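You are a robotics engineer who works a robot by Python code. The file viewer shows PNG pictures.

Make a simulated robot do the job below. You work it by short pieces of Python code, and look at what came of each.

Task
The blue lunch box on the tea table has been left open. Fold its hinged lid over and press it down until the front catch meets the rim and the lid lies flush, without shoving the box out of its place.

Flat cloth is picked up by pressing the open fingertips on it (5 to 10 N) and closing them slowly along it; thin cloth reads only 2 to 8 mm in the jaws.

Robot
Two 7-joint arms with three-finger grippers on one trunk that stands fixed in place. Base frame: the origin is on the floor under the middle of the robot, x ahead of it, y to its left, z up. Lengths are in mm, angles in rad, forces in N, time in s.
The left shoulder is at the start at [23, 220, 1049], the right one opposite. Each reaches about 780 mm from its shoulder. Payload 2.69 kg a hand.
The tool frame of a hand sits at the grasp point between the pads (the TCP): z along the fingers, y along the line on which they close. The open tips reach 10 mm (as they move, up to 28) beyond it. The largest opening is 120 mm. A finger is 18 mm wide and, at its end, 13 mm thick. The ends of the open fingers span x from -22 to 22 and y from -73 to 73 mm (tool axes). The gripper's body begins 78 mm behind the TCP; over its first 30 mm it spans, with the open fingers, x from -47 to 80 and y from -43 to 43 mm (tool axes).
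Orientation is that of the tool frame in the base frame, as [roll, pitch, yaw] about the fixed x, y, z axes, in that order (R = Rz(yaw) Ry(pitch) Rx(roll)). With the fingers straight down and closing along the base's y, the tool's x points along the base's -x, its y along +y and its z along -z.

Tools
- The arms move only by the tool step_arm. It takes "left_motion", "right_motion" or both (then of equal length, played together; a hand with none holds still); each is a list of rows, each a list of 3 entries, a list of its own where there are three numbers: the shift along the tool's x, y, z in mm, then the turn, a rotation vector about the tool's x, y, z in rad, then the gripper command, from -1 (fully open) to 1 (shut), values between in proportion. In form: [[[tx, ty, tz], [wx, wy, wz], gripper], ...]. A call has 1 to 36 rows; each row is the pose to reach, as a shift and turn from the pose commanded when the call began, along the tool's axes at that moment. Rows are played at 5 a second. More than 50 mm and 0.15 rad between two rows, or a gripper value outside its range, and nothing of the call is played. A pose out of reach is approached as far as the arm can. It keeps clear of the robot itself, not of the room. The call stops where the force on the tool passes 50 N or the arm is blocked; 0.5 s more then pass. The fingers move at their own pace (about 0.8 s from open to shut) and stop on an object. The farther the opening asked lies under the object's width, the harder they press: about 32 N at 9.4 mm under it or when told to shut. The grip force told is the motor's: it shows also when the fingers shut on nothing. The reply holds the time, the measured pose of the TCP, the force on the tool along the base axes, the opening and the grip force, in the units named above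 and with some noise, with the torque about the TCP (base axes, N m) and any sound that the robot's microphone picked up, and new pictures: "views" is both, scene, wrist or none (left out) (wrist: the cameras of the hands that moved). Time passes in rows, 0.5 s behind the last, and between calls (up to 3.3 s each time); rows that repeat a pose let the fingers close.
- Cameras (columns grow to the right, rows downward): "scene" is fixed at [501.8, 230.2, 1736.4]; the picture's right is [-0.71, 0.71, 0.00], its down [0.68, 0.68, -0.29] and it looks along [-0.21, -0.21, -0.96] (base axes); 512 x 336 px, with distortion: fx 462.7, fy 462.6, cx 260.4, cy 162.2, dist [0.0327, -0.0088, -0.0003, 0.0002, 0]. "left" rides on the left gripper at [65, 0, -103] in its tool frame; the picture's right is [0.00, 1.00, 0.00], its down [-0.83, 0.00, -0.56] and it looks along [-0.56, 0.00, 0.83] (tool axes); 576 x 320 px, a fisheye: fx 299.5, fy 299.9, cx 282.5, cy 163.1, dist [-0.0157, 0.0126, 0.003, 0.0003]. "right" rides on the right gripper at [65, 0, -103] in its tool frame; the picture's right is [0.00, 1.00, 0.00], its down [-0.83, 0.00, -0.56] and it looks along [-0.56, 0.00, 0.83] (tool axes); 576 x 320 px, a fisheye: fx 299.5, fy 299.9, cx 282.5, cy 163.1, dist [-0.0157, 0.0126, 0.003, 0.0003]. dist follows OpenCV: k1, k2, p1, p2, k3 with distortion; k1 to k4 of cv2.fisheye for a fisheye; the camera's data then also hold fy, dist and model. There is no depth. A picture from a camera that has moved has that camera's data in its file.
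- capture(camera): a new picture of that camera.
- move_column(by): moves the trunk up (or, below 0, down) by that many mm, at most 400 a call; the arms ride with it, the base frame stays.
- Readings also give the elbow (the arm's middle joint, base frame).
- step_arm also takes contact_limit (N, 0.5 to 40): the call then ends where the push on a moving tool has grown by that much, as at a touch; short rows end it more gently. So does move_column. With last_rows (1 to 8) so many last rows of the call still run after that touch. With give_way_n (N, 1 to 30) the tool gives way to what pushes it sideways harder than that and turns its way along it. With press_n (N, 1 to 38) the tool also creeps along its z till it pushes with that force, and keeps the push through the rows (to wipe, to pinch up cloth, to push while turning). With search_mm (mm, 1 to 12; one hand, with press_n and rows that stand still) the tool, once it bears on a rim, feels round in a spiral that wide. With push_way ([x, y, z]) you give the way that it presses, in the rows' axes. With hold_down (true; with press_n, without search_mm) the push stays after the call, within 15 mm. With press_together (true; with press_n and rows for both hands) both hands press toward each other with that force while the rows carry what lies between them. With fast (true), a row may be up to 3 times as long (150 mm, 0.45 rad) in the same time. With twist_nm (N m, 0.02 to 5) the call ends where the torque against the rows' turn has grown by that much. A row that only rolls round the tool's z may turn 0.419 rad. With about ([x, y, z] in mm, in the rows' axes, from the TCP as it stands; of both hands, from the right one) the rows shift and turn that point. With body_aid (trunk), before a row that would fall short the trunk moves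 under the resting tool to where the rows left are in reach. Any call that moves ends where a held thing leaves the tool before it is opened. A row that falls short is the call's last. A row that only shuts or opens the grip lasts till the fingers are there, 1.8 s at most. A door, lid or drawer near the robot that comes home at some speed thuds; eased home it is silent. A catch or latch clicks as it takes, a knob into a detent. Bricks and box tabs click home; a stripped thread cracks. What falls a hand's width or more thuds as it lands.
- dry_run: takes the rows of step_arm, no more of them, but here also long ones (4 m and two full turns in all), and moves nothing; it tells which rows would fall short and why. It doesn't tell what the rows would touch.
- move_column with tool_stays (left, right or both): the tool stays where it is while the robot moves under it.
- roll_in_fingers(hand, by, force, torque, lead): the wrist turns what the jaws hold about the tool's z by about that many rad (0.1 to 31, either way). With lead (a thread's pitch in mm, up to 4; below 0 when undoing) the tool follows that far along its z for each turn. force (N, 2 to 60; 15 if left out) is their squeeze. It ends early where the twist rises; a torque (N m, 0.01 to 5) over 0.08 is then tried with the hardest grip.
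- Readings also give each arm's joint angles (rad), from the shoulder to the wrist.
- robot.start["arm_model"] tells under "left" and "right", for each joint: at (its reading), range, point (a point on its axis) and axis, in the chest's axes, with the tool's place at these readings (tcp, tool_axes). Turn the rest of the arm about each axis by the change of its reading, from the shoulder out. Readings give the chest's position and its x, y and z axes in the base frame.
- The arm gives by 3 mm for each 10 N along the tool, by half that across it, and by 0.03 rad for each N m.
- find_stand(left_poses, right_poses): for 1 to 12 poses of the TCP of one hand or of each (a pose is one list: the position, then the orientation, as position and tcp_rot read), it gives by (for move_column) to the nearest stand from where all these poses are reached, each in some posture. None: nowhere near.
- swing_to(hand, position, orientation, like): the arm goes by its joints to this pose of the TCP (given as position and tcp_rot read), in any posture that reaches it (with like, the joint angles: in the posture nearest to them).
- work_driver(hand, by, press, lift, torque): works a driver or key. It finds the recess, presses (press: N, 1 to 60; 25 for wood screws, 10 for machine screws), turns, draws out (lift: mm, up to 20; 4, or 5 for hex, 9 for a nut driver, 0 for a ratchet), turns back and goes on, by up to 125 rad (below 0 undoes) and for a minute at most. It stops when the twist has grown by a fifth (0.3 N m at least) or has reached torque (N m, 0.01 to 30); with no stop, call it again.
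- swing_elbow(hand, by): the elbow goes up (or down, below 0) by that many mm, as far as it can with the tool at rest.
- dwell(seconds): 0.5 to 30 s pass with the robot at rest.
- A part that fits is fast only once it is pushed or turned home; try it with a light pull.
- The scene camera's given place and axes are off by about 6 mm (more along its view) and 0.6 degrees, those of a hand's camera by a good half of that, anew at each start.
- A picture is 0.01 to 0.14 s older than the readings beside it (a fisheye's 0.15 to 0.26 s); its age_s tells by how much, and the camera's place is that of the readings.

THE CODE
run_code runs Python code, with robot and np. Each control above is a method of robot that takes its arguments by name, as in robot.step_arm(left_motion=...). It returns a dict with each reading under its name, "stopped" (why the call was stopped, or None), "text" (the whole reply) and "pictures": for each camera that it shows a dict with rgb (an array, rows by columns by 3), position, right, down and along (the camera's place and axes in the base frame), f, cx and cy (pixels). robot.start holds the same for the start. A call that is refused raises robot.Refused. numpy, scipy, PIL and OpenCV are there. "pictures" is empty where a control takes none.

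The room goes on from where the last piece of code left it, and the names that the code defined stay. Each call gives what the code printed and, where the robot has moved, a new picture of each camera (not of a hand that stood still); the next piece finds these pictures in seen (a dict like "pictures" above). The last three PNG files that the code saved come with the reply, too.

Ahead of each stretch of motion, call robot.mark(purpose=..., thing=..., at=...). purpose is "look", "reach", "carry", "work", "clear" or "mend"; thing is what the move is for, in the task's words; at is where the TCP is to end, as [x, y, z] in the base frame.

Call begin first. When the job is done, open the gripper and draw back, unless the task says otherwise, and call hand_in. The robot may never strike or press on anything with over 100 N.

Request:
begin()

```text
The code runs in /workdir/runs/start0.
time_s: 0.0
left_position: [328.4, 238.3, 1158.7]
left_tcp_rot: [-3.141, 0.0, 3.141]
left_force: [-0.4, -0.3, -0.4]
left_wrist_torque: [-0.01, 0.0, 0.02]
left_grip_width: 120.1
left_grip_force: 0.0
left_joint angles: [2.96, 0.691, 1.086, 1.485, -0.766, -1.951, 0.738]
left_elbow: [137.1, 387.0, 1260.0]
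right_position: [279.3, -30.1, 1168.7]
right_tcp_rot: [3.142, 0.001, -3.141]
right_force: [0.6, -0.3, -0.2]
right_wrist_torque: [0.02, 0.0, 0.01]
right_grip_width: 120.2
right_grip_force: 0.0
right_joint angles: [2.951, 0.213, 1.271, 1.391, -0.501, -1.782, 1.124]
right_elbow: [157.0, -256.9, 1308.7]
trunk travel left (down, up): [-412.0, 26.0]
chest position: [5.0, 0.7, 1055.0]
chest axes: [[0.9676, -0.0002, -0.2525], [0.0002, 1.0, 0.0], [0.2525, 0.0, 0.9676]]
at 0 s; pictures: scene, right, left
```

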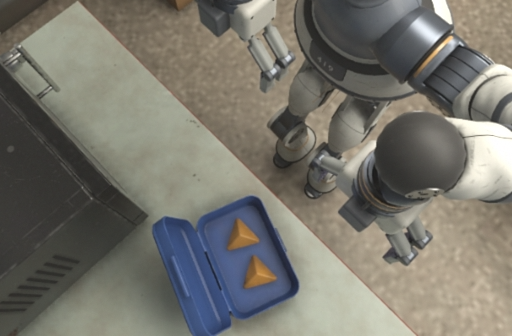

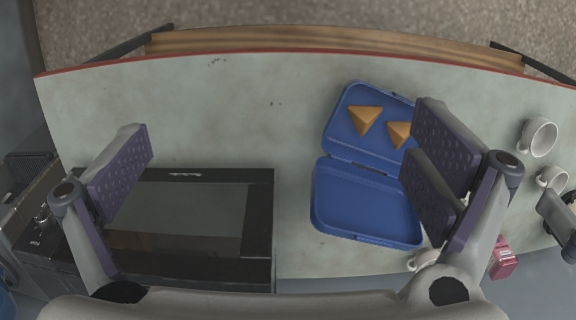

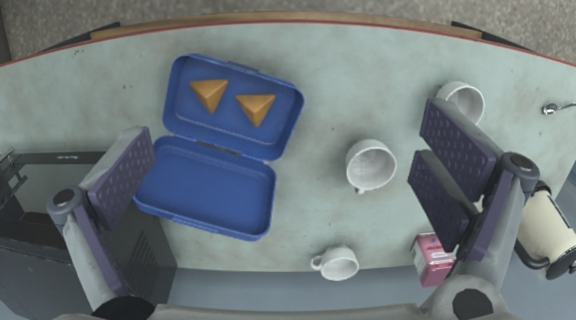

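```python
import cv2
from PIL import Image
print(robot.start.keys())
P=robot.start['pictures']
for k,p in P.items():
    print(k,{a:b for a,b in p.items() if a!='rgb'})
    Image.fromarray(p['rgb']).resize((p['rgb'].shape[1]*3,p['rgb'].shape[0]*3),Image.BICUBIC).save(f'{k}.png')
print(robot.start['arm_model'])
```

```text
dict_keys(['stopped', 'text', 'time_s', 'left_position', 'left_tcp_rot', 'left_force', 'left_wrist_torque', 'left_grip_width', 'left_grip_force', 'left_joint angles', 'left_elbow', 'right_position', 'right_tcp_rot', 'right_force', 'right_wrist_torque', 'right_grip_width', 'right_grip_force', 'right_joint angles', 'right_elbow', 'trunk travel left (down, up)', 'chest position', 'chest axes', 'pictures', 'arm_model'])
scene {'position': array([ 501.8,  230.2, 1736.4]), 'right': array([-0.7074,  0.7068,  0.    ]), 'down': array([ 0.6761,  0.6767, -0.2914]), 'along': array([-0.206 , -0.2062, -0.9566]), 'f': 462.7, 'cx': 260.4, 'cy': 162.2, 'fy': 462.6, 'dist': array([ 0.0327, -0.0088, -0.0003,  0.0002,  0.    ]), 'model': 'radial', 'age_s': 0.103}
right {'position': array([ 215.2,  -28.5, 1271. ]), 'right': array([-3.e-03,  1.e+00,  4.e-04]), 'down': array([0.8312, 0.0023, 0.5561]), 'along': array([ 0.5561,  0.0019, -0.8312]), 'f': 299.5, 'cx': 282.5, 'cy': 163.1, 'fy': 299.9, 'dist': array([-0.0157,  0.0126,  0.003 ,  0.0003]), 'model': 'fisheye', 'age_s': 0.179}
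left {'position': array([ 264.4,  239.2, 1262.7]), 'right': array([4.9e-03, 1.0e+00, 6.0e-04]), 'down': array([ 0.8303, -0.0044,  0.5573]), 'along': array([ 0.5573, -0.0023, -0.8303]), 'f': 299.5, 'cx': 282.5, 'cy': 163.1, 'fy': 299.9, 'dist': array([-0.0157,  0.0126,  0.003 ,  0.0003]), 'model': 'fisheye', 'age_s': 0.224}
{'left': {'at': [2.96008, 0.6915, 1.08525, 1.4858, -0.76672, -1.95075, 0.73862], 'range': [[-1.15192, 2.96706], [-0.40143, 2.56563], [-2.56563, 2.56563], [0.03491, 2.51327], [-2.86234, 2.86234], [-2.00713, 2.00713], [-3.00197, 3.00197]], 'point': [[20.0, 154.2, 0.0], [20.0, 220.2, 0.0], [32.2, 275.9, 66.2], [76.4, 386.6, 233.9], [128.1, 352.5, 300.0], [232.4, 238.4, 397.5], [246.3, 238.4, 344.3]], 'axis': [[0.0, -1.0, 0.0], [-0.9836, 0.0, 0.1806], [-0.1391, -0.6377, -0.7576], [0.8161, 0.3595, -0.4524], [-0.5707, 0.6246, -0.5331], [-0.6508, -0.7399, -0.1702], [-0.2533, 0.0003, 0.9674]], 'slides': [False, False, False, False, False, False, False], 'tcp': [288.2, 238.3, 184.3], 'tool_axes': [[-0.9674, -0.0008, -0.2533], [-0.0007, 1.0, -0.0005], [0.2533, -0.0003, -0.9674]]}, 'right': {'at': [2.95065, 0.21293, 1.27095, 1.39173, -0.50039, -1.78268, 1.12347], 'range': [[-1.15192, 2.96706], [-0.40143, 2.56563], [-2.56563, 2.56563], [0.03491, 2.51327], [-2.86234, 2.86234], [-2.00713, 2.00713], [-3.00197, 3.00197]], 'point': [[20.0, -154.2, 0.0], [20.0, -220.2, 0.0], [36.2, -238.7, 83.8], [83.3, -255.3, 283.5], [117.5, -190.1, 336.2], [182.6, -29.1, 393.0], [196.5, -29.1, 339.8]], 'axis': [[0.0, -1.0, 0.0], [0.9818, 0.0, -0.1898], [0.1855, -0.2114, 0.9596], [-0.9262, 0.2887, 0.2426], [0.3562, 0.8812, 0.3109], [0.8721, -0.4329, 0.2281], [0.2532, 0.0004, -0.9674]], 'slides': [False, False, False, False, False, False, False], 'tcp': [238.4, -29.0, 179.8], 'tool_axes':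 [[-0.9674, 0.0004, -0.2532], [0.0003, 1.0, 0.0005], [0.2532, 0.0004, -0.9674]]}}
at 0 s; pictures: scene.png, right.png, left.png
```

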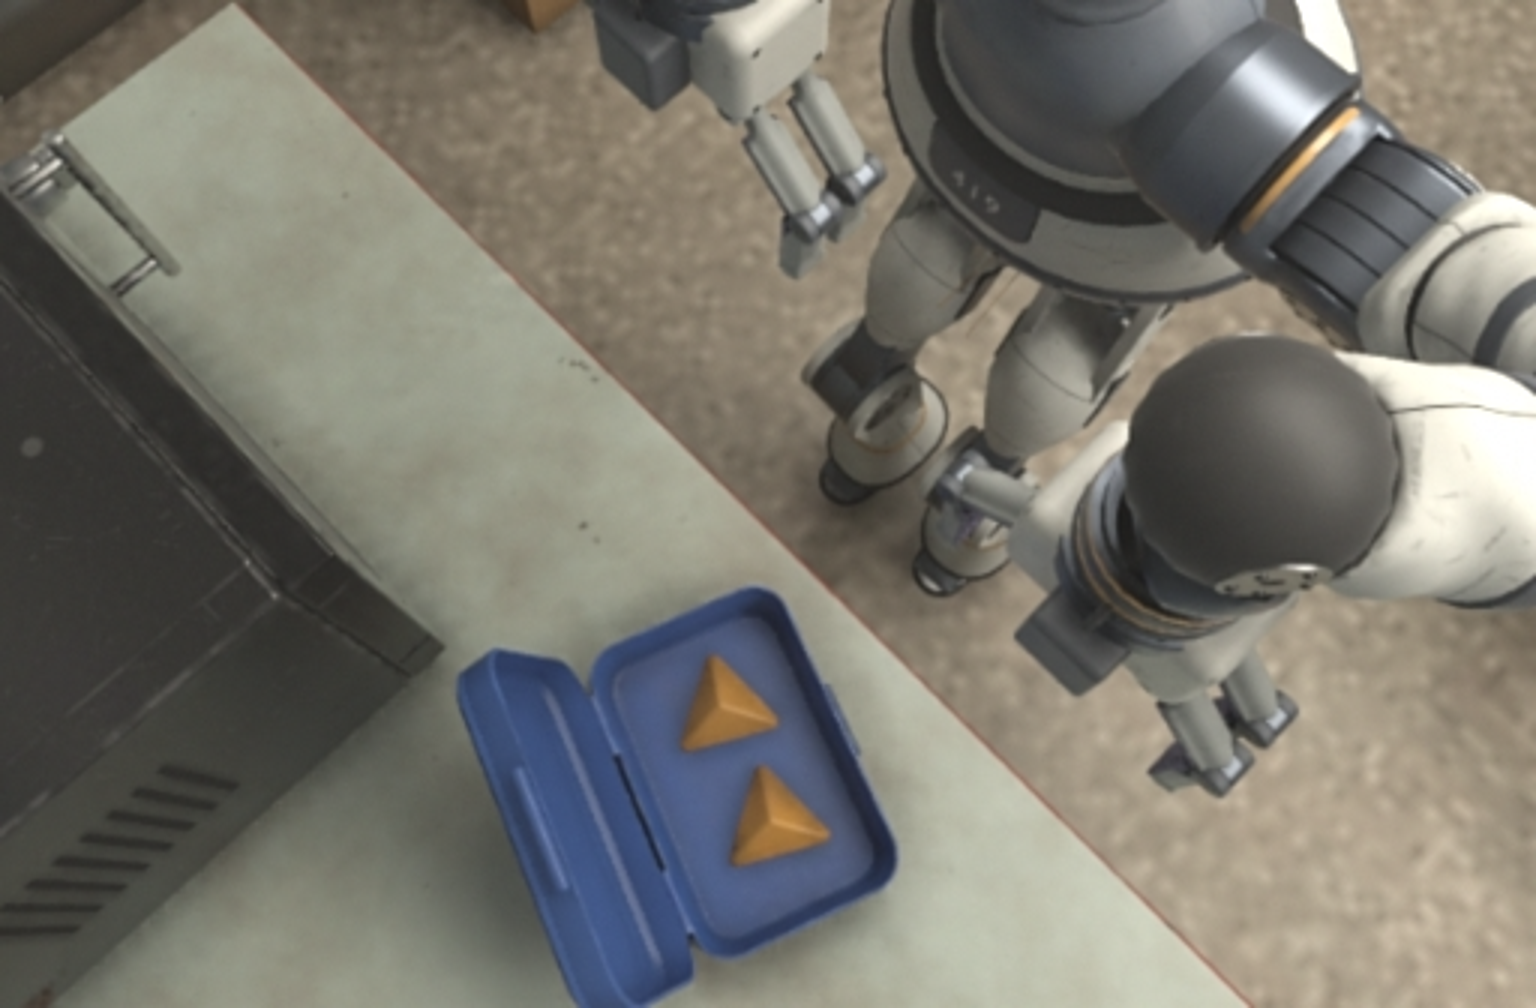

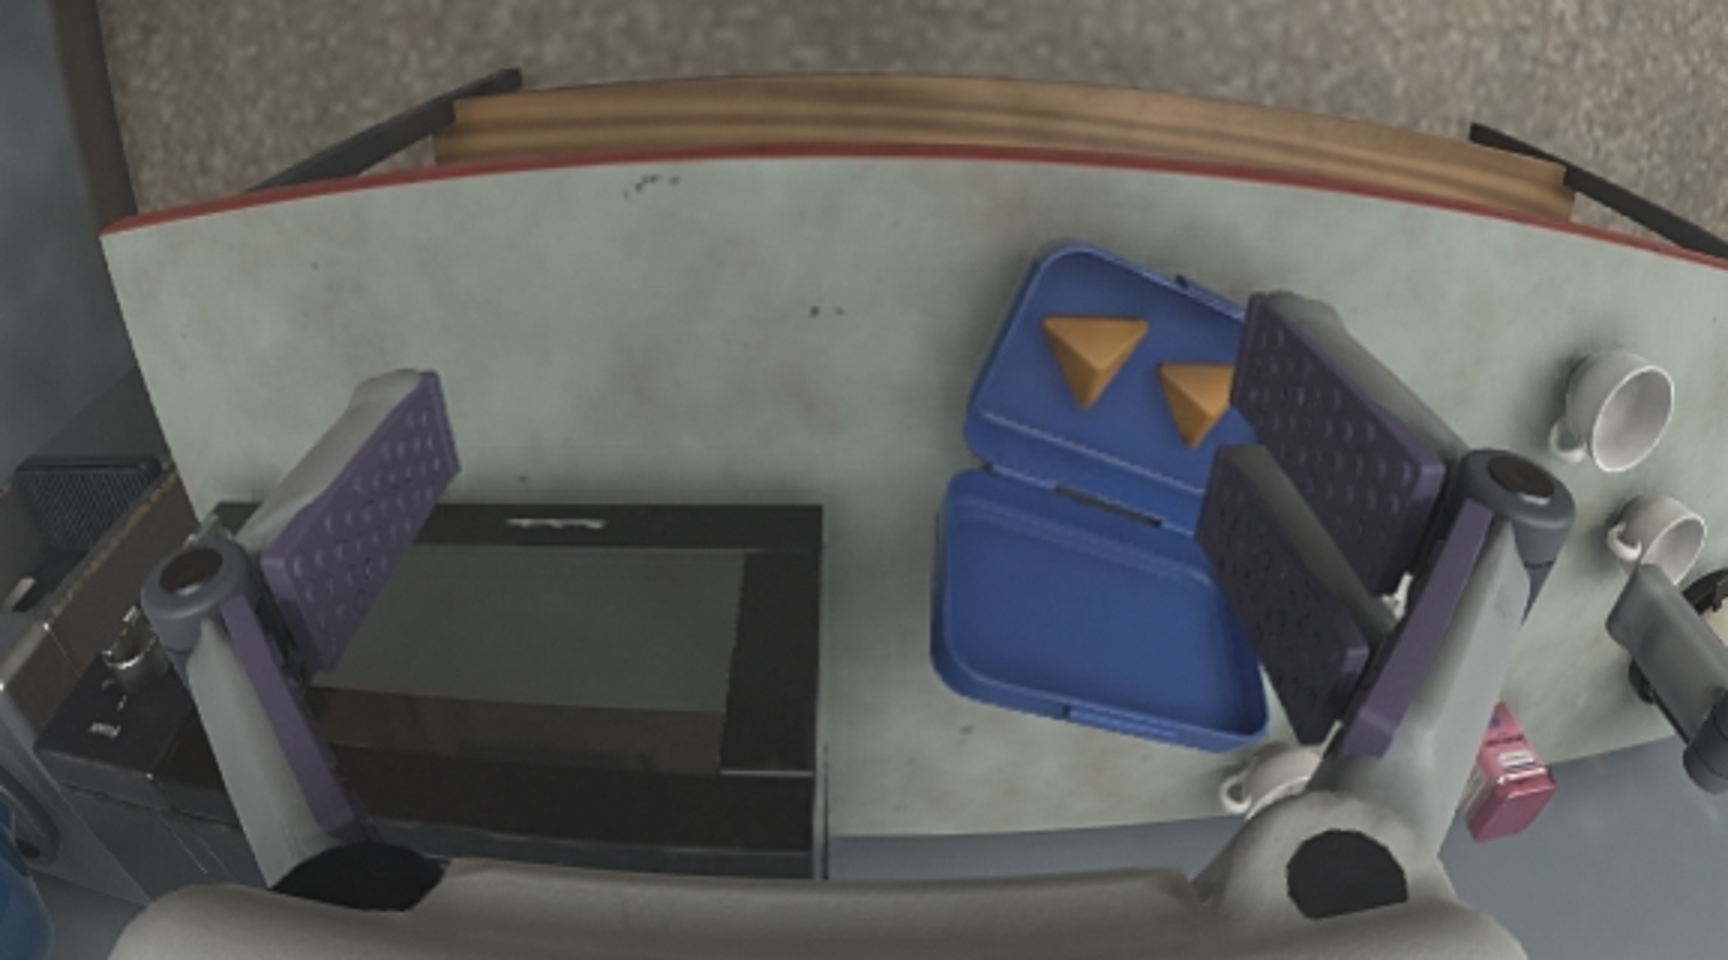

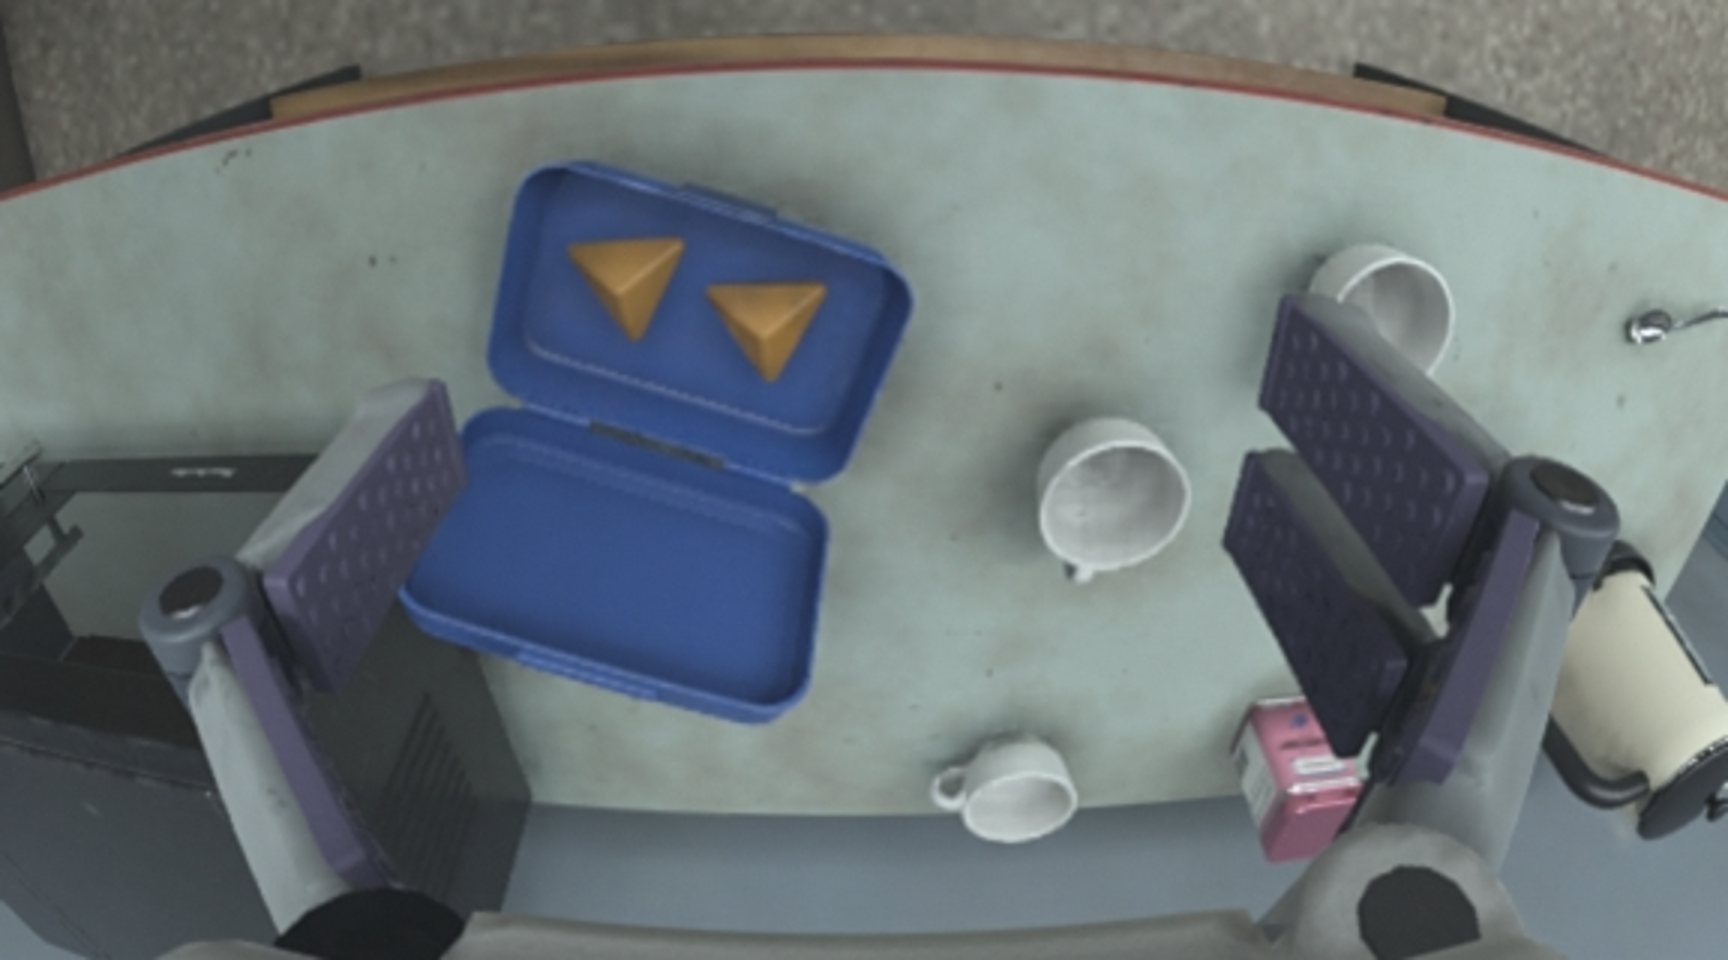

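```python
from scipy.spatial.transform import Rotation as Rot
def Kmat(p): return np.array([[p['f'],0,p['cx']],[0,p['fy'],p['cy']],[0,0,1.]])
def ray(p,u,v):
    pt=np.array([[[u,v]]],float)
    if p['model']=='fisheye': n=cv2.fisheye.undistortPoints(pt,Kmat(p),np.array(p['dist'],float))[0,0]
    else: n=cv2.undistortPoints(pt,Kmat(p),np.array(p['dist'],float))[0,0]
    d=n[0]*np.array(p['right'])+n[1]*np.array(p['down'])+np.array(p['along'])
    return np.array(p['position'],float),d/np.linalg.norm(d)
def proj(p,X):
    X=np.atleast_2d(np.array(X,float))
    Rm=np.array([p['right'],p['down'],p['along']]); c=(X-p['position'])@Rm.T
    if p['model']=='fisheye': uv,_=cv2.fisheye.projectPoints(c.reshape(-1,1,3),np.zeros(3),np.zeros(3),Kmat(p),np.array(p['dist'],float))
    else: uv,_=cv2.projectPoints(c.reshape(-1,1,3),np.zeros(3),np.zeros(3),Kmat(p),np.array(p['dist'],float))
    return uv.reshape(-1,2)
def tri(obs):
    A=np.zeros((3,3));b=np.zeros(3);rs=[]
    for p,u,v in obs:
        o,d=ray(p,u,v);M=np.eye(3)-np.outer(d,d);A+=M;b+=M@o;rs.append((o,M))
    X=np.linalg.solve(A,b)
    return X,[round(float(np.linalg.norm(M@(X-o))),1) for o,M in rs]
def onz(p,u,v,z):
    o,d=ray(p,u,v);return o+d*(z-o[2])/d[2]
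def crop(p,x0,y0,x1,y1,s,name,gamma=0.75,grid=True):
    im=p['rgb'][y0:y1,x0:x1]
    im=(255*(im/255.)**gamma).astype(np.uint8)
    im=cv2.resize(im,None,fx=s,fy=s,interpolation=cv2.INTER_CUBIC)
    if grid:
        for x in range((x0//10+1)*10,x1,10):
            X=int((x-x0+.5)*s);cv2.line(im,(X,0),(X,8),(255,255,0),1);cv2.putText(im,str(x),(X-12,20),0,0.4,(255,255,0),1)
        for y in range((y0//10+1)*10,y1,10):
            Y=int((y-y0+.5)*s);cv2.line(im,(0,Y),(8,Y),(255,255,0),1);cv2.putText(im,str(y),(10,Y+4),0,0.4,(255,255,0),1)
    Image.fromarray(im).save(name);return im
crop(P['scene'],140,185,310,336,7,'a.png')
crop(P['right'],295,70,440,260,6,'b.png')
crop(P['left'],120,40,320,250,6,'c.png')
```

```text
at 0 s; pictures: a.png, b.png, c.png
```

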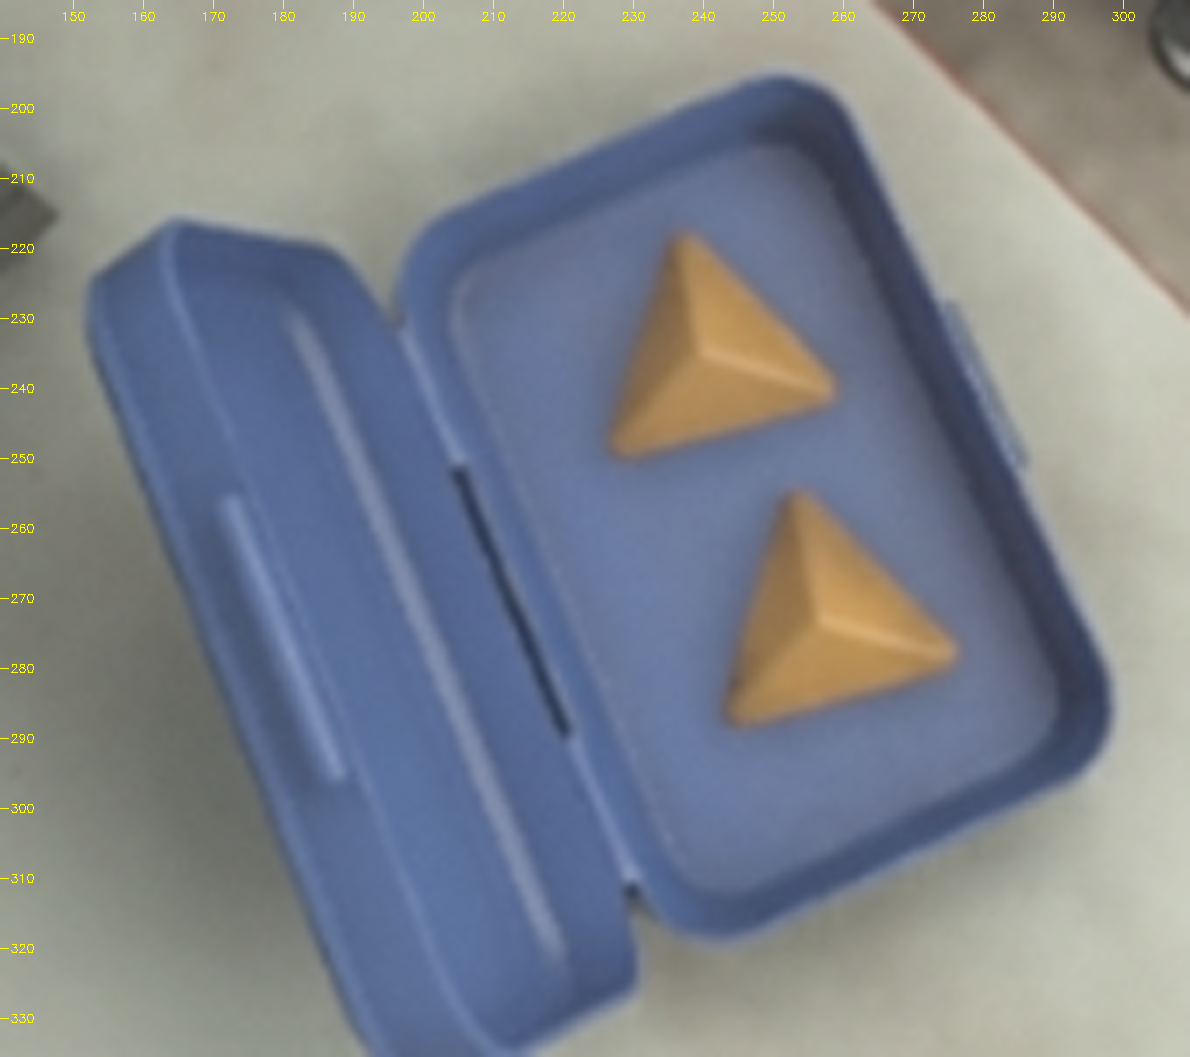

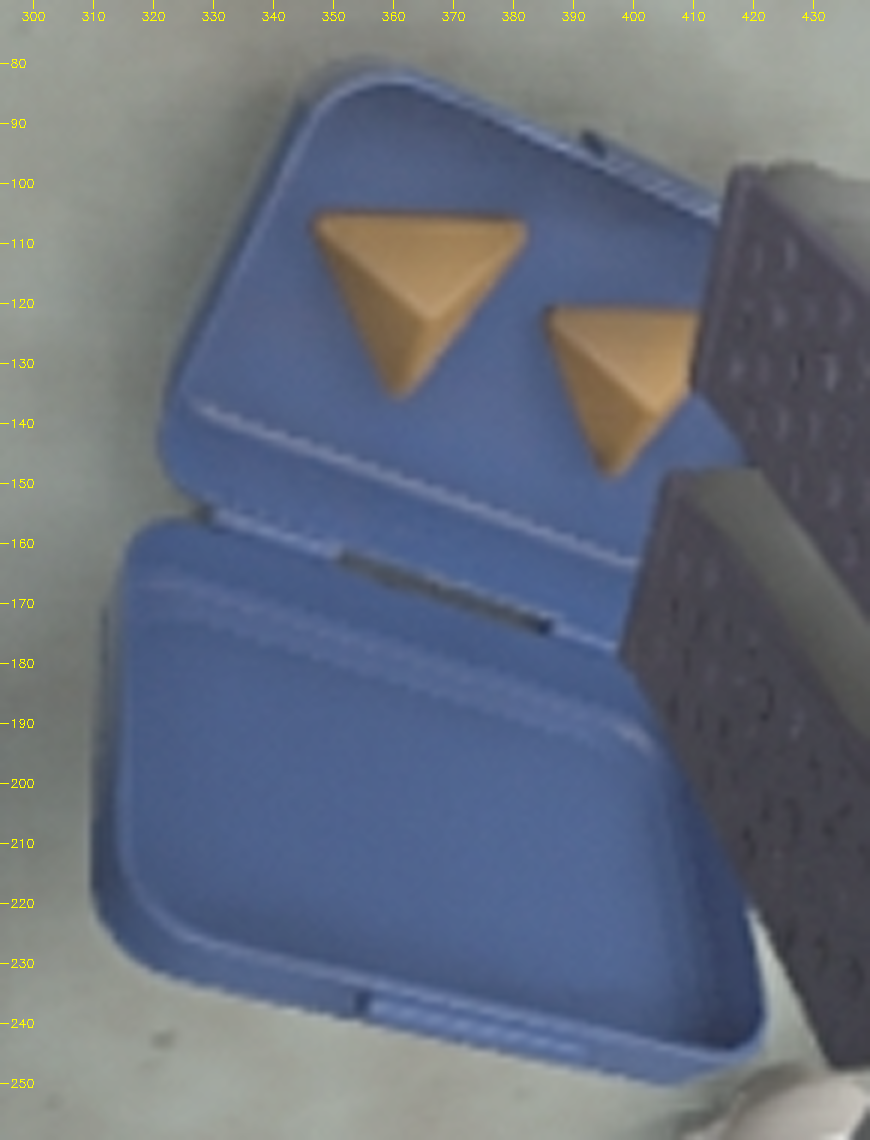

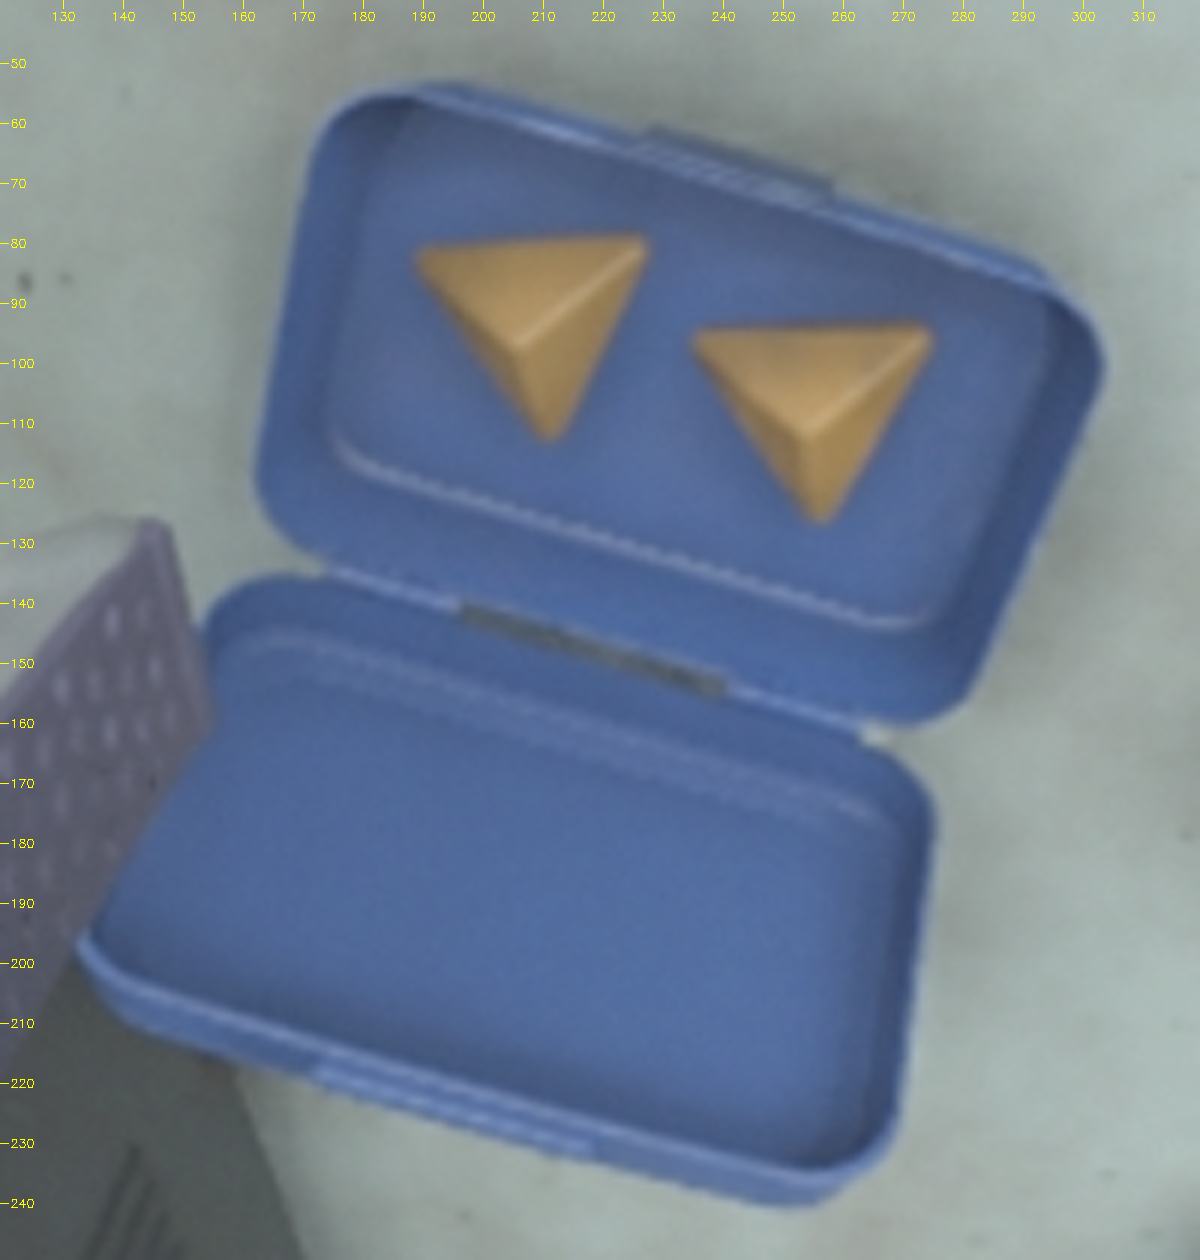

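```python
S,Rr,L=P['scene'],P['right'],P['left']
def s_(x,y): return (S,140+x/7-.5,185+y/7-.5)
def r_(x,y): return (Rr,295+x/6-.5,70+y/6-.5)
def l_(x,y): return (L,120+x/6-.5,40+y/6-.5)
feat={
'hgapR':[s_(458,467),r_(340,555),l_(460,608)],
'hgapL':[s_(568,738),r_(553,628),l_(728,688)],
'hendR':[s_(402,330),r_(213,515),l_(328,570)],
'hendL':[s_(632,882),l_(862,727)],
'tabR':[s_(230,497),r_(368,1003),l_(316,1075)],
'tabL':[s_(338,780),r_(588,1052),l_(594,1148)],
'catchR':[s_(950,302),r_(592,140),l_(645,135)],
'catchL':[s_(1025,465),l_(830,188)],
'apex1':[s_(706,350),r_(430,316),l_(517,347)],
'apex2':[s_(824,620),r_(651,412),l_(808,430)],
'tri1a':[s_(686,232),r_(312,218),l_(415,258)],
'tri1b':[s_(836,392),r_(528,228),l_(648,240)],
'tri1c':[s_(613,455),r_(400,400),l_(550,443)],
'spot':[(S,583/3-.5,526/3-.5),(Rr,814/3-.5,311/3-.5),(L,373/3-.5,261/3-.5)],
'spot2':[(S,596/3-.5,540/3-.5),(Rr,840/3-.5,311/3-.5),(L,393/3-.5,259/3-.5)],
'spot3':[(S,595/3-.5,379/3-.5),(Rr,674/3-.5,181/3-.5),(L,248/3-.5,153/3-.5)],
}
F={}
for k,o in feat.items():
    X,e=tri(o);F[k]=X;print(k,X.round(1),e, tri(o[1:])[0].round(1) if len(o)>2 else '')
```

```text
hgapR [507.   91.3 833.8] [5.0, 4.2, 1.0] [502.9  93.8 838.2]
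hgapL [534.7 165.4 833.3] [5.8, 4.2, 1.7] [531.2 167.7 836.3]
hendR [493.5  52.5 832.9] [4.5, 3.3, 1.3] [491.4  55.  834.8]
hendL [551.2 201.4 827.4] [2.9, 2.9] 
tabR [549.3  80.7 974.9] [3.7, 3.5, 2.0] [548.2  82.7 975.3]
tabL [572.7 145.6 974.9] [4.9, 3.9, 1.3] [569.4 147.8 976.7]
catchR [377.4 153.4 820.5] [4.5, 3.0, 1.6] [375.7 155.3 822.2]
catchL [396.1 197.9 807.1] [2.3, 2.3] 
apex1 [435.5 113.6 817.1] [4.3, 3.5, 0.9] [432.8 115.4 820.6]
apex2 [464.1 190.4 816.3] [4.9, 2.7, 2.6] [462.  192.4 818.2]
tri1a [414.8  81.1 795.9] [3.2, 2.7, 0.5] [412.9  82.7 798.7]
tri1b [415.1 147.  795.1] [5.6, 3.6, 2.4] [412.3 149.2 798.4]
tri1c [473.7 114.1 797.2] [4.7, 3.6, 1.3] [470.5 116.2 801.1]
spot [415.5 -51.3 786.1] [3.9, 3.4, 0.9] [412.6 -47.9 791. ]
spot2 [415.6 -36.7 786.3] [4.5, 3.9, 1.1] [412.4 -33.  791.8]
spot3 [ 334.3 -127.1  788.4] [3.2, 2.9, 1.1] [ 332.4 -123.2  793.6]
at 0 s; pictures: none, as the robot has not moved
```

```python
from scipy.optimize import least_squares
import copy
def adj(p,x):
    q=dict(p);R=Rot.from_rotvec(x[3:6]).as_matrix()
    q['position']=np.array(p['position'])+x[:3]
    for k in('right','down','along'): q[k]=R@np.array(p[k])
    return q
cams=[S,Rr,L];names=list(feat)
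def ci(p): return [i for i,c in enumerate(cams) if c is p][0]
def res(x):
    cs=[adj(c,x[6*i:6*i+6]) for i,c in enumerate(cams)]
    r=[]
    for j,k in enumerate(names):
        X=x[18+3*j:21+3*j]
        w=0.25 if 'catch' in k or 'hend' in k else 1
        for p,u,v in feat[k]: r+=list(w*(proj(cs[ci(p)],X)[0]-[u,v])/0.5)
    for i in range(3):
        s=1 if i==0 else .55
        r+=list(x[6*i:6*i+3]/(4*s))+list(x[6*i+3:6*i+6]/(0.007*s))
    return np.array(r)
x0=np.r_[np.zeros(18),np.concatenate([F[k] for k in names])]
sol=least_squares(res,x0,x_scale=np.r_[np.tile([1,1,1,.002,.002,.002],3),np.ones(3*len(names))])
print(sol.x[:18].reshape(3,6).round(4),np.sqrt(np.mean(sol.fun**2)))
G={k:sol.x[18+3*j:21+3*j] for j,k in enumerate(names)}
for k in G: print(k,G[k].round(1))
camx=sol.x[:18].reshape(3,6)
S2,R2,L2=[adj(c,camx[i]) for i,c in enumerate(cams)]
# edge points
def rr(W,D,r,n=12):
    pts=[]
    for cx,cy,a0 in[(W/2-r,D-r,0),(-W/2+r,D-r,90),(-W/2+r,r,180),(W/2-r,r,270)]:
        for a in np.radians(np.linspace(a0,a0+90,n)): pts.append([cx+r*np.cos(a),cy+r*np.sin(a)])
    pts.append(pts[0]);pts=np.array(pts)
    out=[]
    for a,b in zip(pts[:-1],pts[1:]):
        m=max(1,int(np.linalg.norm(b-a)/6)); out+= [a+(b-a)*t/m for t in range(m)]
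    out.append(pts[0])
    return np.array(out)
def model(q):
    hx,hy,hz,yaw,W,D,r,th,hl,off=q
    u=np.array([np.sin(yaw),np.cos(yaw),0]);f=np.array([-np.cos(yaw),np.sin(yaw),0]);z=np.array([0,0,1.]);H=np.array([hx,hy,hz])
    o=rr(W,D,r);o[:,1]+=off
    base=H+o[:,:1]*u+o[:,1:]*f
    d=np.cos(th)*f+np.sin(th)*z;n=-np.sin(th)*f+np.cos(th)*z
    lid=H+o[:,:1]*u+o[:,1:]*d
    return base,lid,lid+hl*n
def sd(poly,pt):
    a=poly[:-1];b=poly[1:];t=np.clip(((pt-a)*(b-a)).sum(1)/(((b-a)**2).sum(1)+1e-9),0,1)
    return np.min(np.linalg.norm(a+t[:,None]*(b-a)-pt,axis=1))
E=[(0,s_(*a)) for a in[(450,212),(600,141),(780,76),(845,112),(900,218),(1070,580),(1110,700),(1080,778),(900,865),(720,937),(405,262)]]
E+=[(0,l_(*a)) for a in[(390,95),(540,128),(950,252),(1060,300),(1103,370),(1040,540),(965,700),(257,480),(285,300),(325,130)]]
E+=[(0,r_(*a)) for a in[(390,76),(520,128),(315,110),(240,265),(160,440),(700,210)]]
E+=[(1,s_(*a)) for a in[(165,260),(205,375),(420,935),(500,1048),(180,222),(260,234),(330,250)]]
E+=[(1,l_(*a)) for a in[(85,945),(200,1015),(400,1075),(700,1155),(820,1176),(895,1120),(915,980),(935,830),(230,590)]]
E+=[(1,r_(*a)) for a in[(122,700),(125,870),(200,938),(330,972),(620,1042),(720,1058),(765,1020),(135,540)]]
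E+=[(2,s_(*a)) for a in[(88,320),(150,485),(250,745),(340,990)]]
E+=[(2,r_(*a)) for a in[(250,997),(630,1077)]]
E+=[(2,l_(*a)) for a in[(220,1058),(700,1188)]]
C2=[S2,R2,L2]
def res2(q):
    M=model(q);pp={(m,c):proj(C2[c],M[m]) for m in range(3) for c in range(3)}
    r=[sd(pp[(m,ci(p))],np.array([u,v])) for m,(p,u,v) in E]
    r+=list((np.array(q[:3])-(G['hgapR']+G['hgapL'])/2)/3)
    return np.array(r)
q0=[520,129,834,0.35,200,140,25,1.85,22,2]
s2=least_squares(res2,q0,x_scale=[1,1,1,.01,1,1,1,.01,1,1],diff_step=1e-4)
q=s2.x;print(q.round(3),np.degrees(q[[3,7]]),np.abs(s2.fun).max(),np.sqrt(np.mean(s2.fun**2)))
def overlay(p,box,s,name,polys):
    im=crop(p,*box,s,name)
    for k,pl in enumerate(polys):
        uv=(proj(p,pl)-box[:2]+.5)*s
        cv2.polylines(im,[uv.astype(np.int32)],False,[(255,0,0),(0,255,0),(255,255,0),(255,0,255)][k%4],1)
    Image.fromarray(im).save(name)
overlay(S2,(140,185,310,336),6,'a.png',model(q));overlay(R2,(295,70,440,260),5,'b.png',model(q));overlay(L2,(120,40,320,250),5,'c.png',model(q))
```

```text
[[-1.0902e+00  1.7748e+00  3.9490e-01  4.9000e-03  5.1000e-03  7.7000e-03]
 [-2.5270e-01  5.4700e-02  2.0921e+00 -4.0000e-04 -0.0000e+00 -9.0000e-04]
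 [ 5.8230e-01 -5.9150e-01 -2.2115e+00  1.4000e-03 -1.3000e-03 -1.6000e-03]] 0.4571857441215047
hgapR [504.3  93.9 837. ]
hgapL [531.7 167.5 836.7]
hendR [491.1  55.2 835.8]
hendL [545.  205.1 836.7]
tabR [546.7  83.1 976.8]
tabL [569.8 147.7 976.8]
catchR [375.6 155.5 824. ]
catchL [392.1 201.7 823.4]
apex1 [433.2 115.9 820.7]
apex2 [461.5 192.4 820.1]
tri1a [412.8  83.5 799.3]
tri1b [412.9 149.2 798.7]
tri1c [471.2 116.5 800.8]
spot [413.8 -48.2 788.5]
spot2 [413.9 -33.5 788.9]
spot3 [ 333.3 -124.3  789.8]
[5.20307e+02 1.28841e+02 8.34897e+02 3.51000e-01 2.11545e+02 1.39521e+02
 2.70770e+01 1.83100e+00 2.10230e+01 2.78300e+00] [ 20.08300153 104.9022377 ] 1.3431542002831405 0.4761884482555504
at 0 s; pictures: a.png, b.png, c.png
```

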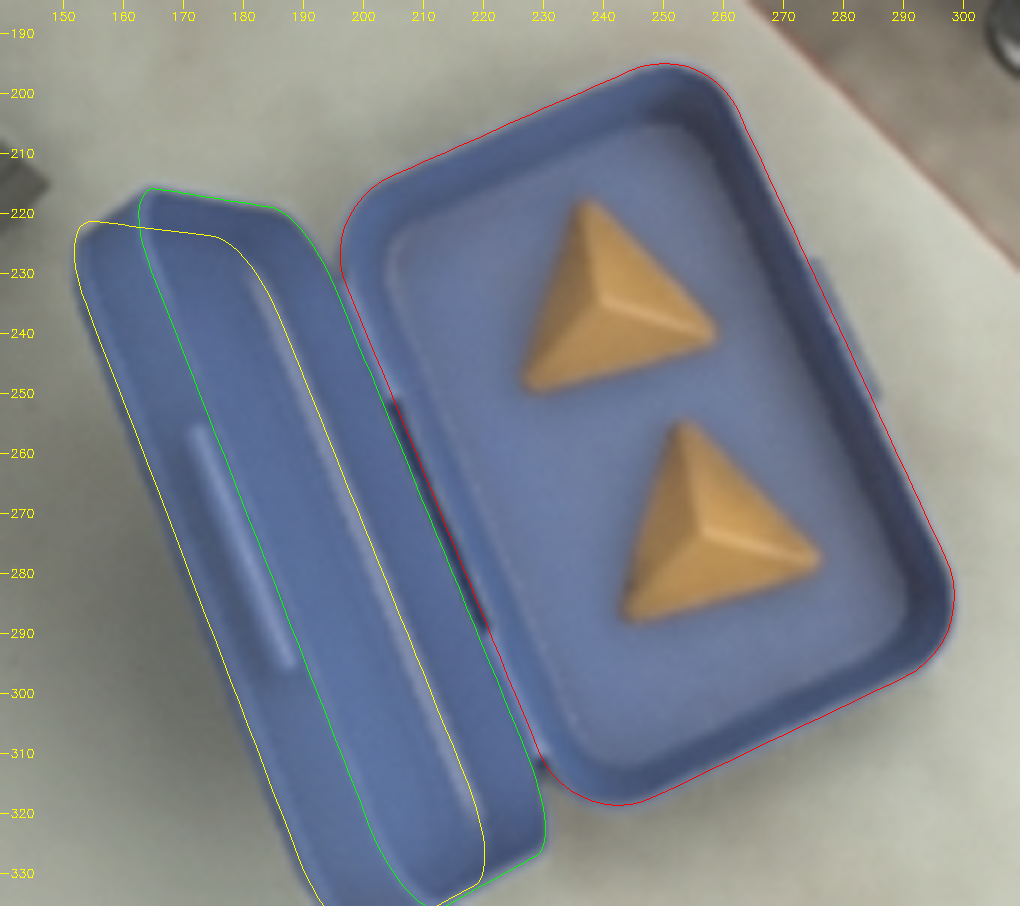

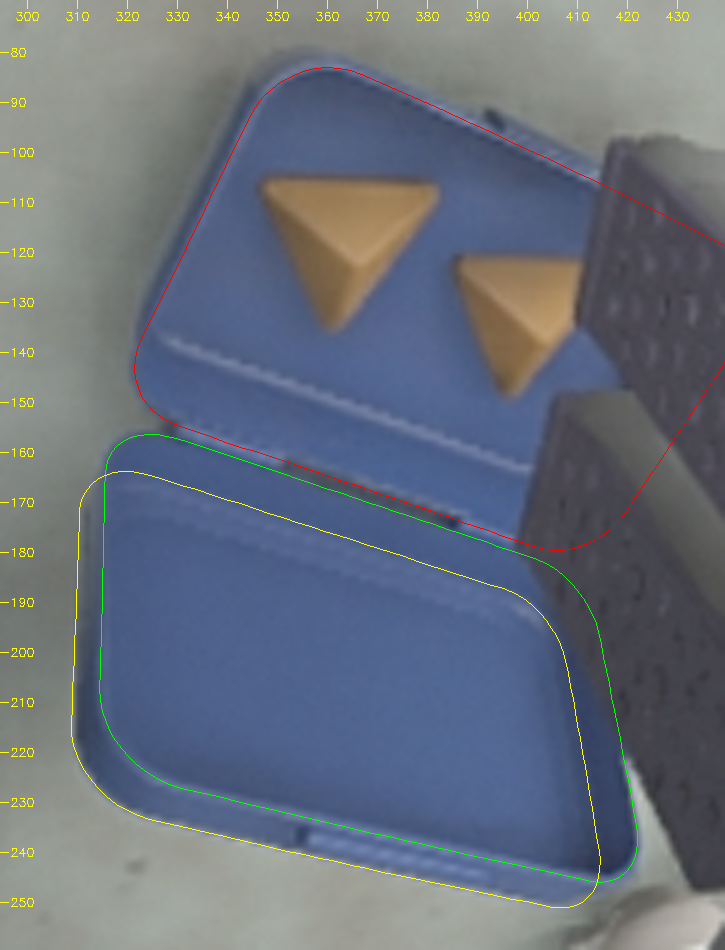

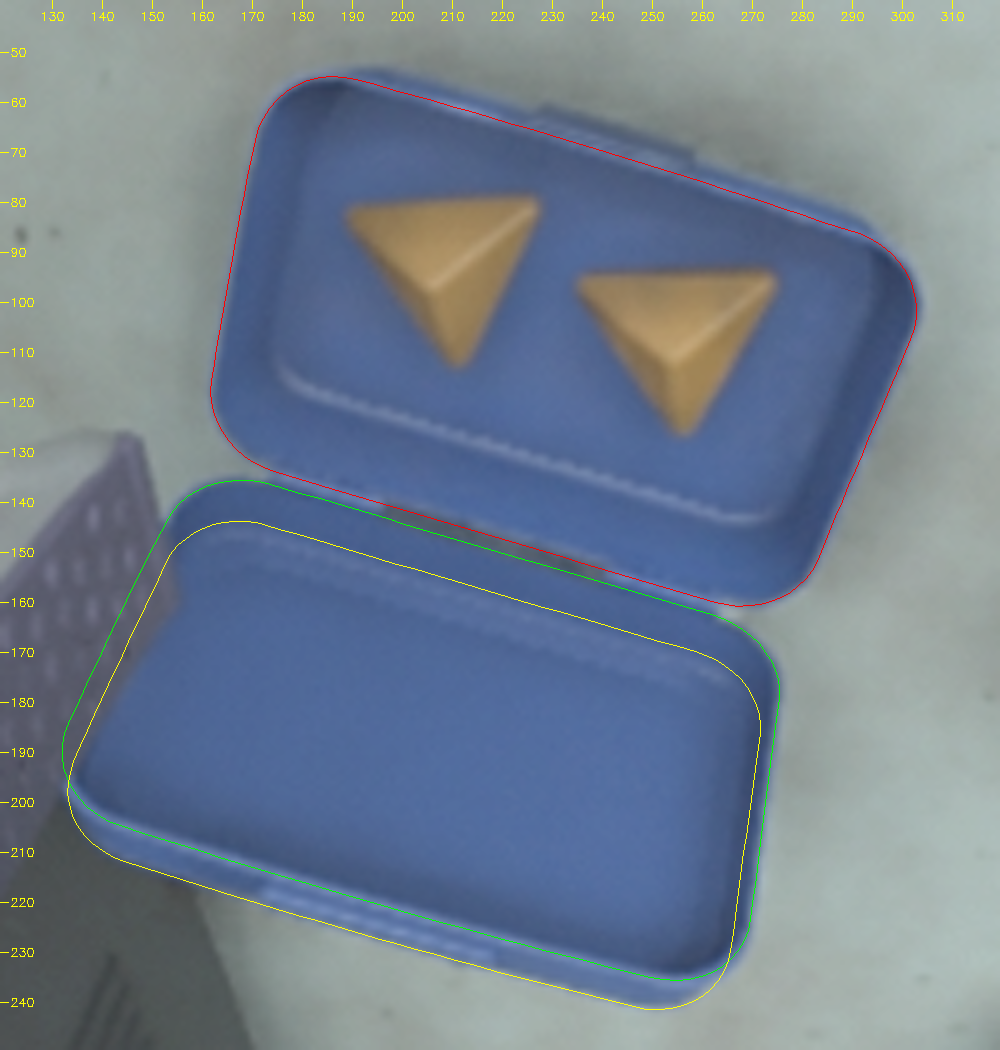

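```python
H=np.array([520.,129.,835.5]);yaw=q[3]
u=np.array([np.sin(yaw),np.cos(yaw),0]);f=np.array([-np.cos(yaw),np.sin(yaw),0]);ez=np.array([0,0,1.])
t3=lambda p,x,y:(p,x/3-.5,y/3-.5)
print('mw bottom corner',tri([t3(S2,443,648),t3(R2,822,507)]))
print('mw top corner',tri([t3(S2,275,597),t3(L2,212,795)]))
print('mw back bottom',onz(*t3(L2,530,800),789))
for n,(x,y,z) in dict(cup1=(1113,505,860),cup1b=(1100,460,789),cup2=(1020,808,850),cup2b=(1010,760,789),wall=(800,812,789),edge=(860,68,789)).items(): print(n,onz(*t3(L2,x,y),z).round())
def Rtool(pitch=0,roll=0,dyaw=0):
    R0=np.column_stack([f,u,-ez])
    return Rot.from_rotvec(ez*dyaw).as_matrix()@Rot.from_rotvec(f*roll).as_matrix()@Rot.from_rotvec(-u*pitch).as_matrix()@R0
def pose(p,R): return list(map(float,p))+list(map(float,Rot.from_matrix(R).as_euler('xyz')))
B=lambda s,z,w=0:H+s*f+z*ez+w*u
print(Rtool(0.3)[:,2])
for w in(0,-50):
  for pit in(0,0.15,0.3):
    ps=[pose(B(-95,185,w),Rtool(pit)),pose(B(-95,135,w),Rtool(pit)),pose(B(0,150,w),Rtool(pit)),pose(B(110,50),Rtool(0))]
    r=robot.find_stand(left_poses=ps);print(w,pit,r['text'])
```

```text
mw bottom corner (array([539.7336693 , -45.18209102, 806.39417463]), [0.3, 0.3])
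mw top corner (array([ 565.95351297,  -51.52645924, 1067.07916484]), [8.3, 8.3])
mw back bottom [924.44415705 -59.99483581 789.        ]
cup1 [545. 386. 860.]
cup1b [560. 397. 789.]
cup2 [840. 369. 850.]
cup2b [855. 370. 789.]
wall [924. 192. 789.]
edge [322. 245. 789.]
[ 0.27755145 -0.10147604 -0.95533649]
0 0 by: None
0 0.15 by: None
0 0.3 by: None
-50 0 by: None
-50 0.15 by: None
-50 0.3 by: None
at 0 s; pictures: scene
```

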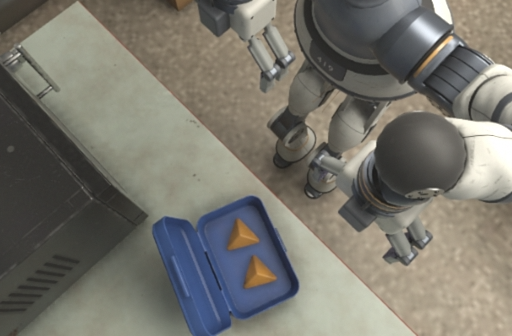

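```python
for name,p in dict(a=B(-85,160),b=B(-85,130),c=B(0,150),d=B(110,50)).items():
  for pit in(0,0.3,0.45,0.6,0.8,1.0):
    r=robot.find_stand(left_poses=[pose(p,Rtool(pit))]);print(name,p.round(),pit,r['text'])
```

```text
a [600. 100. 996.] 0 by: None
a [600. 100. 996.] 0.3 by: None
a [600. 100. 996.] 0.45 by: 0.0
a [600. 100. 996.] 0.6 by: 0.0
a [600. 100. 996.] 0.8 by: 0.0
a [600. 100. 996.] 1.0 by: 0.0
b [600. 100. 966.] 0 by: None
b [600. 100. 966.] 0.3 by: None
b [600. 100. 966.] 0.45 by: 0.0
b [600. 100. 966.] 0.6 by: 0.0
b [600. 100. 966.] 0.8 by: 0.0
b [600. 100. 966.] 1.0 by: 0.0
c [520. 129. 986.] 0 by: 0.0
c [520. 129. 986.] 0.3 by: 0.0
c [520. 129. 986.] 0.45 by: 0.0
c [520. 129. 986.] 0.6 by: 0.0
c [520. 129. 986.] 0.8 by: 0.0
c [520. 129. 986.] 1.0 by: 0.0
d [417. 167. 886.] 0 by: 0.0
d [417. 167. 886.] 0.3 by: 0.0
d [417. 167. 886.] 0.45 by: 0.0
d [417. 167. 886.] 0.6 by: 0.0
d [417. 167. 886.] 0.8 by: 0.0
d [417. 167. 886.] 1.0 by: -200.0
at 0 s; pictures: scene
```

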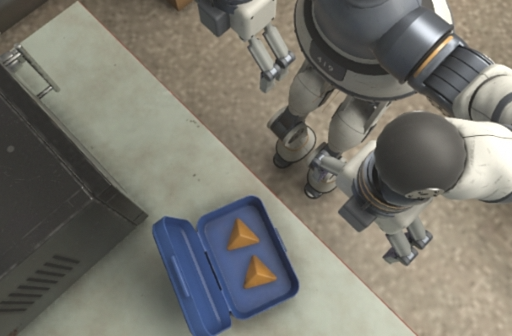

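```python
st=robot.start
def cur(st,h='left'): return np.array(st[h+'_position'],float),Rot.from_euler('xyz',st[h+'_tcp_rot']).as_matrix()
p0,R0=cur(st)
for (x,y),yy in[((1283,297),60),((1260,405),60),((1248,453),60),((1225,540),60),((1480,478),60),((1420,605),60),((440,381),-60),((466,478),-60),((275,575),-60)]:
    o,d=ray(*t3(L,x,y));o=R0.T@(o-p0);d=R0.T@d;print((o+d*(yy-o[1])/d[1]).round(1))
RA=np.column_stack([u,-f,-ez])   # two-finger side behind the lid
def rows_from(pc,Rc,poses,g=-1):
    return [[list(map(float,Rc.T@(p-pc))),list(map(float,Rot.from_matrix(Rc.T@R).as_rotvec())),g] for p,R in poses]
def chk(rows):
    a=np.array([[0,0,0]]+[r[0] for r in rows]);b=Rot.from_rotvec([[0,0,0]]+[r[1] for r in rows])
    return np.linalg.norm(np.diff(a,axis=0),axis=1).round(0),(b[:-1].inv()*b[1:]).magnitude().round(3)
def tcp_for_tip(s,z): return B(s+60,z+10)     # inner edge of the far fingertips at (s,z)
def lidpt(th,a,n): return a*np.cos(th)-n*np.sin(th),a*np.sin(th)+n*np.cos(th)
from scipy.interpolate import CubicSpline,PchipInterpolator
way=np.array([p0,tcp_for_tip(-20,190),tcp_for_tip(-60,165),tcp_for_tip(-73,140),tcp_for_tip(-74,110)])
tt=np.r_[0,np.cumsum(np.linalg.norm(np.diff(way,axis=0),axis=1))]
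sp=PchipInterpolator(tt,way)
N=22
sm=lambda t:(1-np.cos(np.pi*np.clip(t,0,1)))/2
rv=Rot.from_matrix(R0.T@RA).as_rotvec()
wv=np.array([.4,.8]+[1]*12+[.7,.35]+[0]*(N-16));wv=np.cumsum(wv)/wv.sum()
app=[(sp(tt[-1]*sm((i+1)/N)),R0@Rot.from_rotvec(rv*wv[i]).as_matrix()) for i in range(N)]
rows=rows_from(p0,R0,app);print(chk(rows))
for p,R in app:
    t=p+R@np.array([0,60,10])-H;print(p.round(),round(t@f),round(t[2]))
arc=[(tcp_for_tip(*lidpt(np.radians(t),120,23)),RA) for t in np.linspace(105,0,10)]
print(robot.dry_run(left_motion=rows+rows_from(p0,R0,arc))['text'])
```

```text
[24.1 60.   2.5]
[ 7.3 60.   2.2]
[-0.9 60.   2.3]
[-16.9  60.    2.1]
[ 25.9  60.  -45.6]
[  9.6  60.  -44.7]
[  9.3 -60.    7.2]
[ -8.2 -60.    7.7]
[ 11.8 -60.  -41.7]
(array([ 2.,  5.,  8., 11., 14., 17., 19., 20., 22., 23., 23., 23., 22.,
       22., 21., 17., 17., 14., 11.,  8.,  5.,  2.]), array([0.054, 0.108, 0.135, 0.135, 0.135, 0.135, 0.135, 0.135, 0.135,
       0.135, 0.135, 0.135, 0.135, 0.135, 0.094, 0.047, 0.   , 0.   ,
       0.   , 0.   , 0.   , 0.   ]))
[ 329.  237. 1158.] 234 312
[ 333.  235. 1155.] 224 309
[ 338.  230. 1150.] 209 305
[ 345.  224. 1144.] 192 298
[ 354.  217. 1136.] 173 290
[ 365.  209. 1126.] 153 281
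[ 377.  200. 1116.] 130 270
[ 391.  191. 1104.] 107 259
[ 407.  181. 1092.] 83 246
[ 423.  172. 1079.] 59 234
[ 440.  163. 1067.] 36 221
[ 457.  155. 1054.] 13 208
[ 474.  147. 1042.] -8 196
[ 491.  139. 1030.] -29 185
[ 509.  133. 1020.] -48 175
[ 521.  129. 1009.] -61 163
[530. 125. 995.] -70 149
[532. 124. 981.] -73 136
[533. 124. 971.] -74 125
[533. 124. 962.] -74 117
[533. 124. 957.] -74 112
[533. 124. 956.] -74 110
every row is in reach
at 0 s; pictures: scene
```

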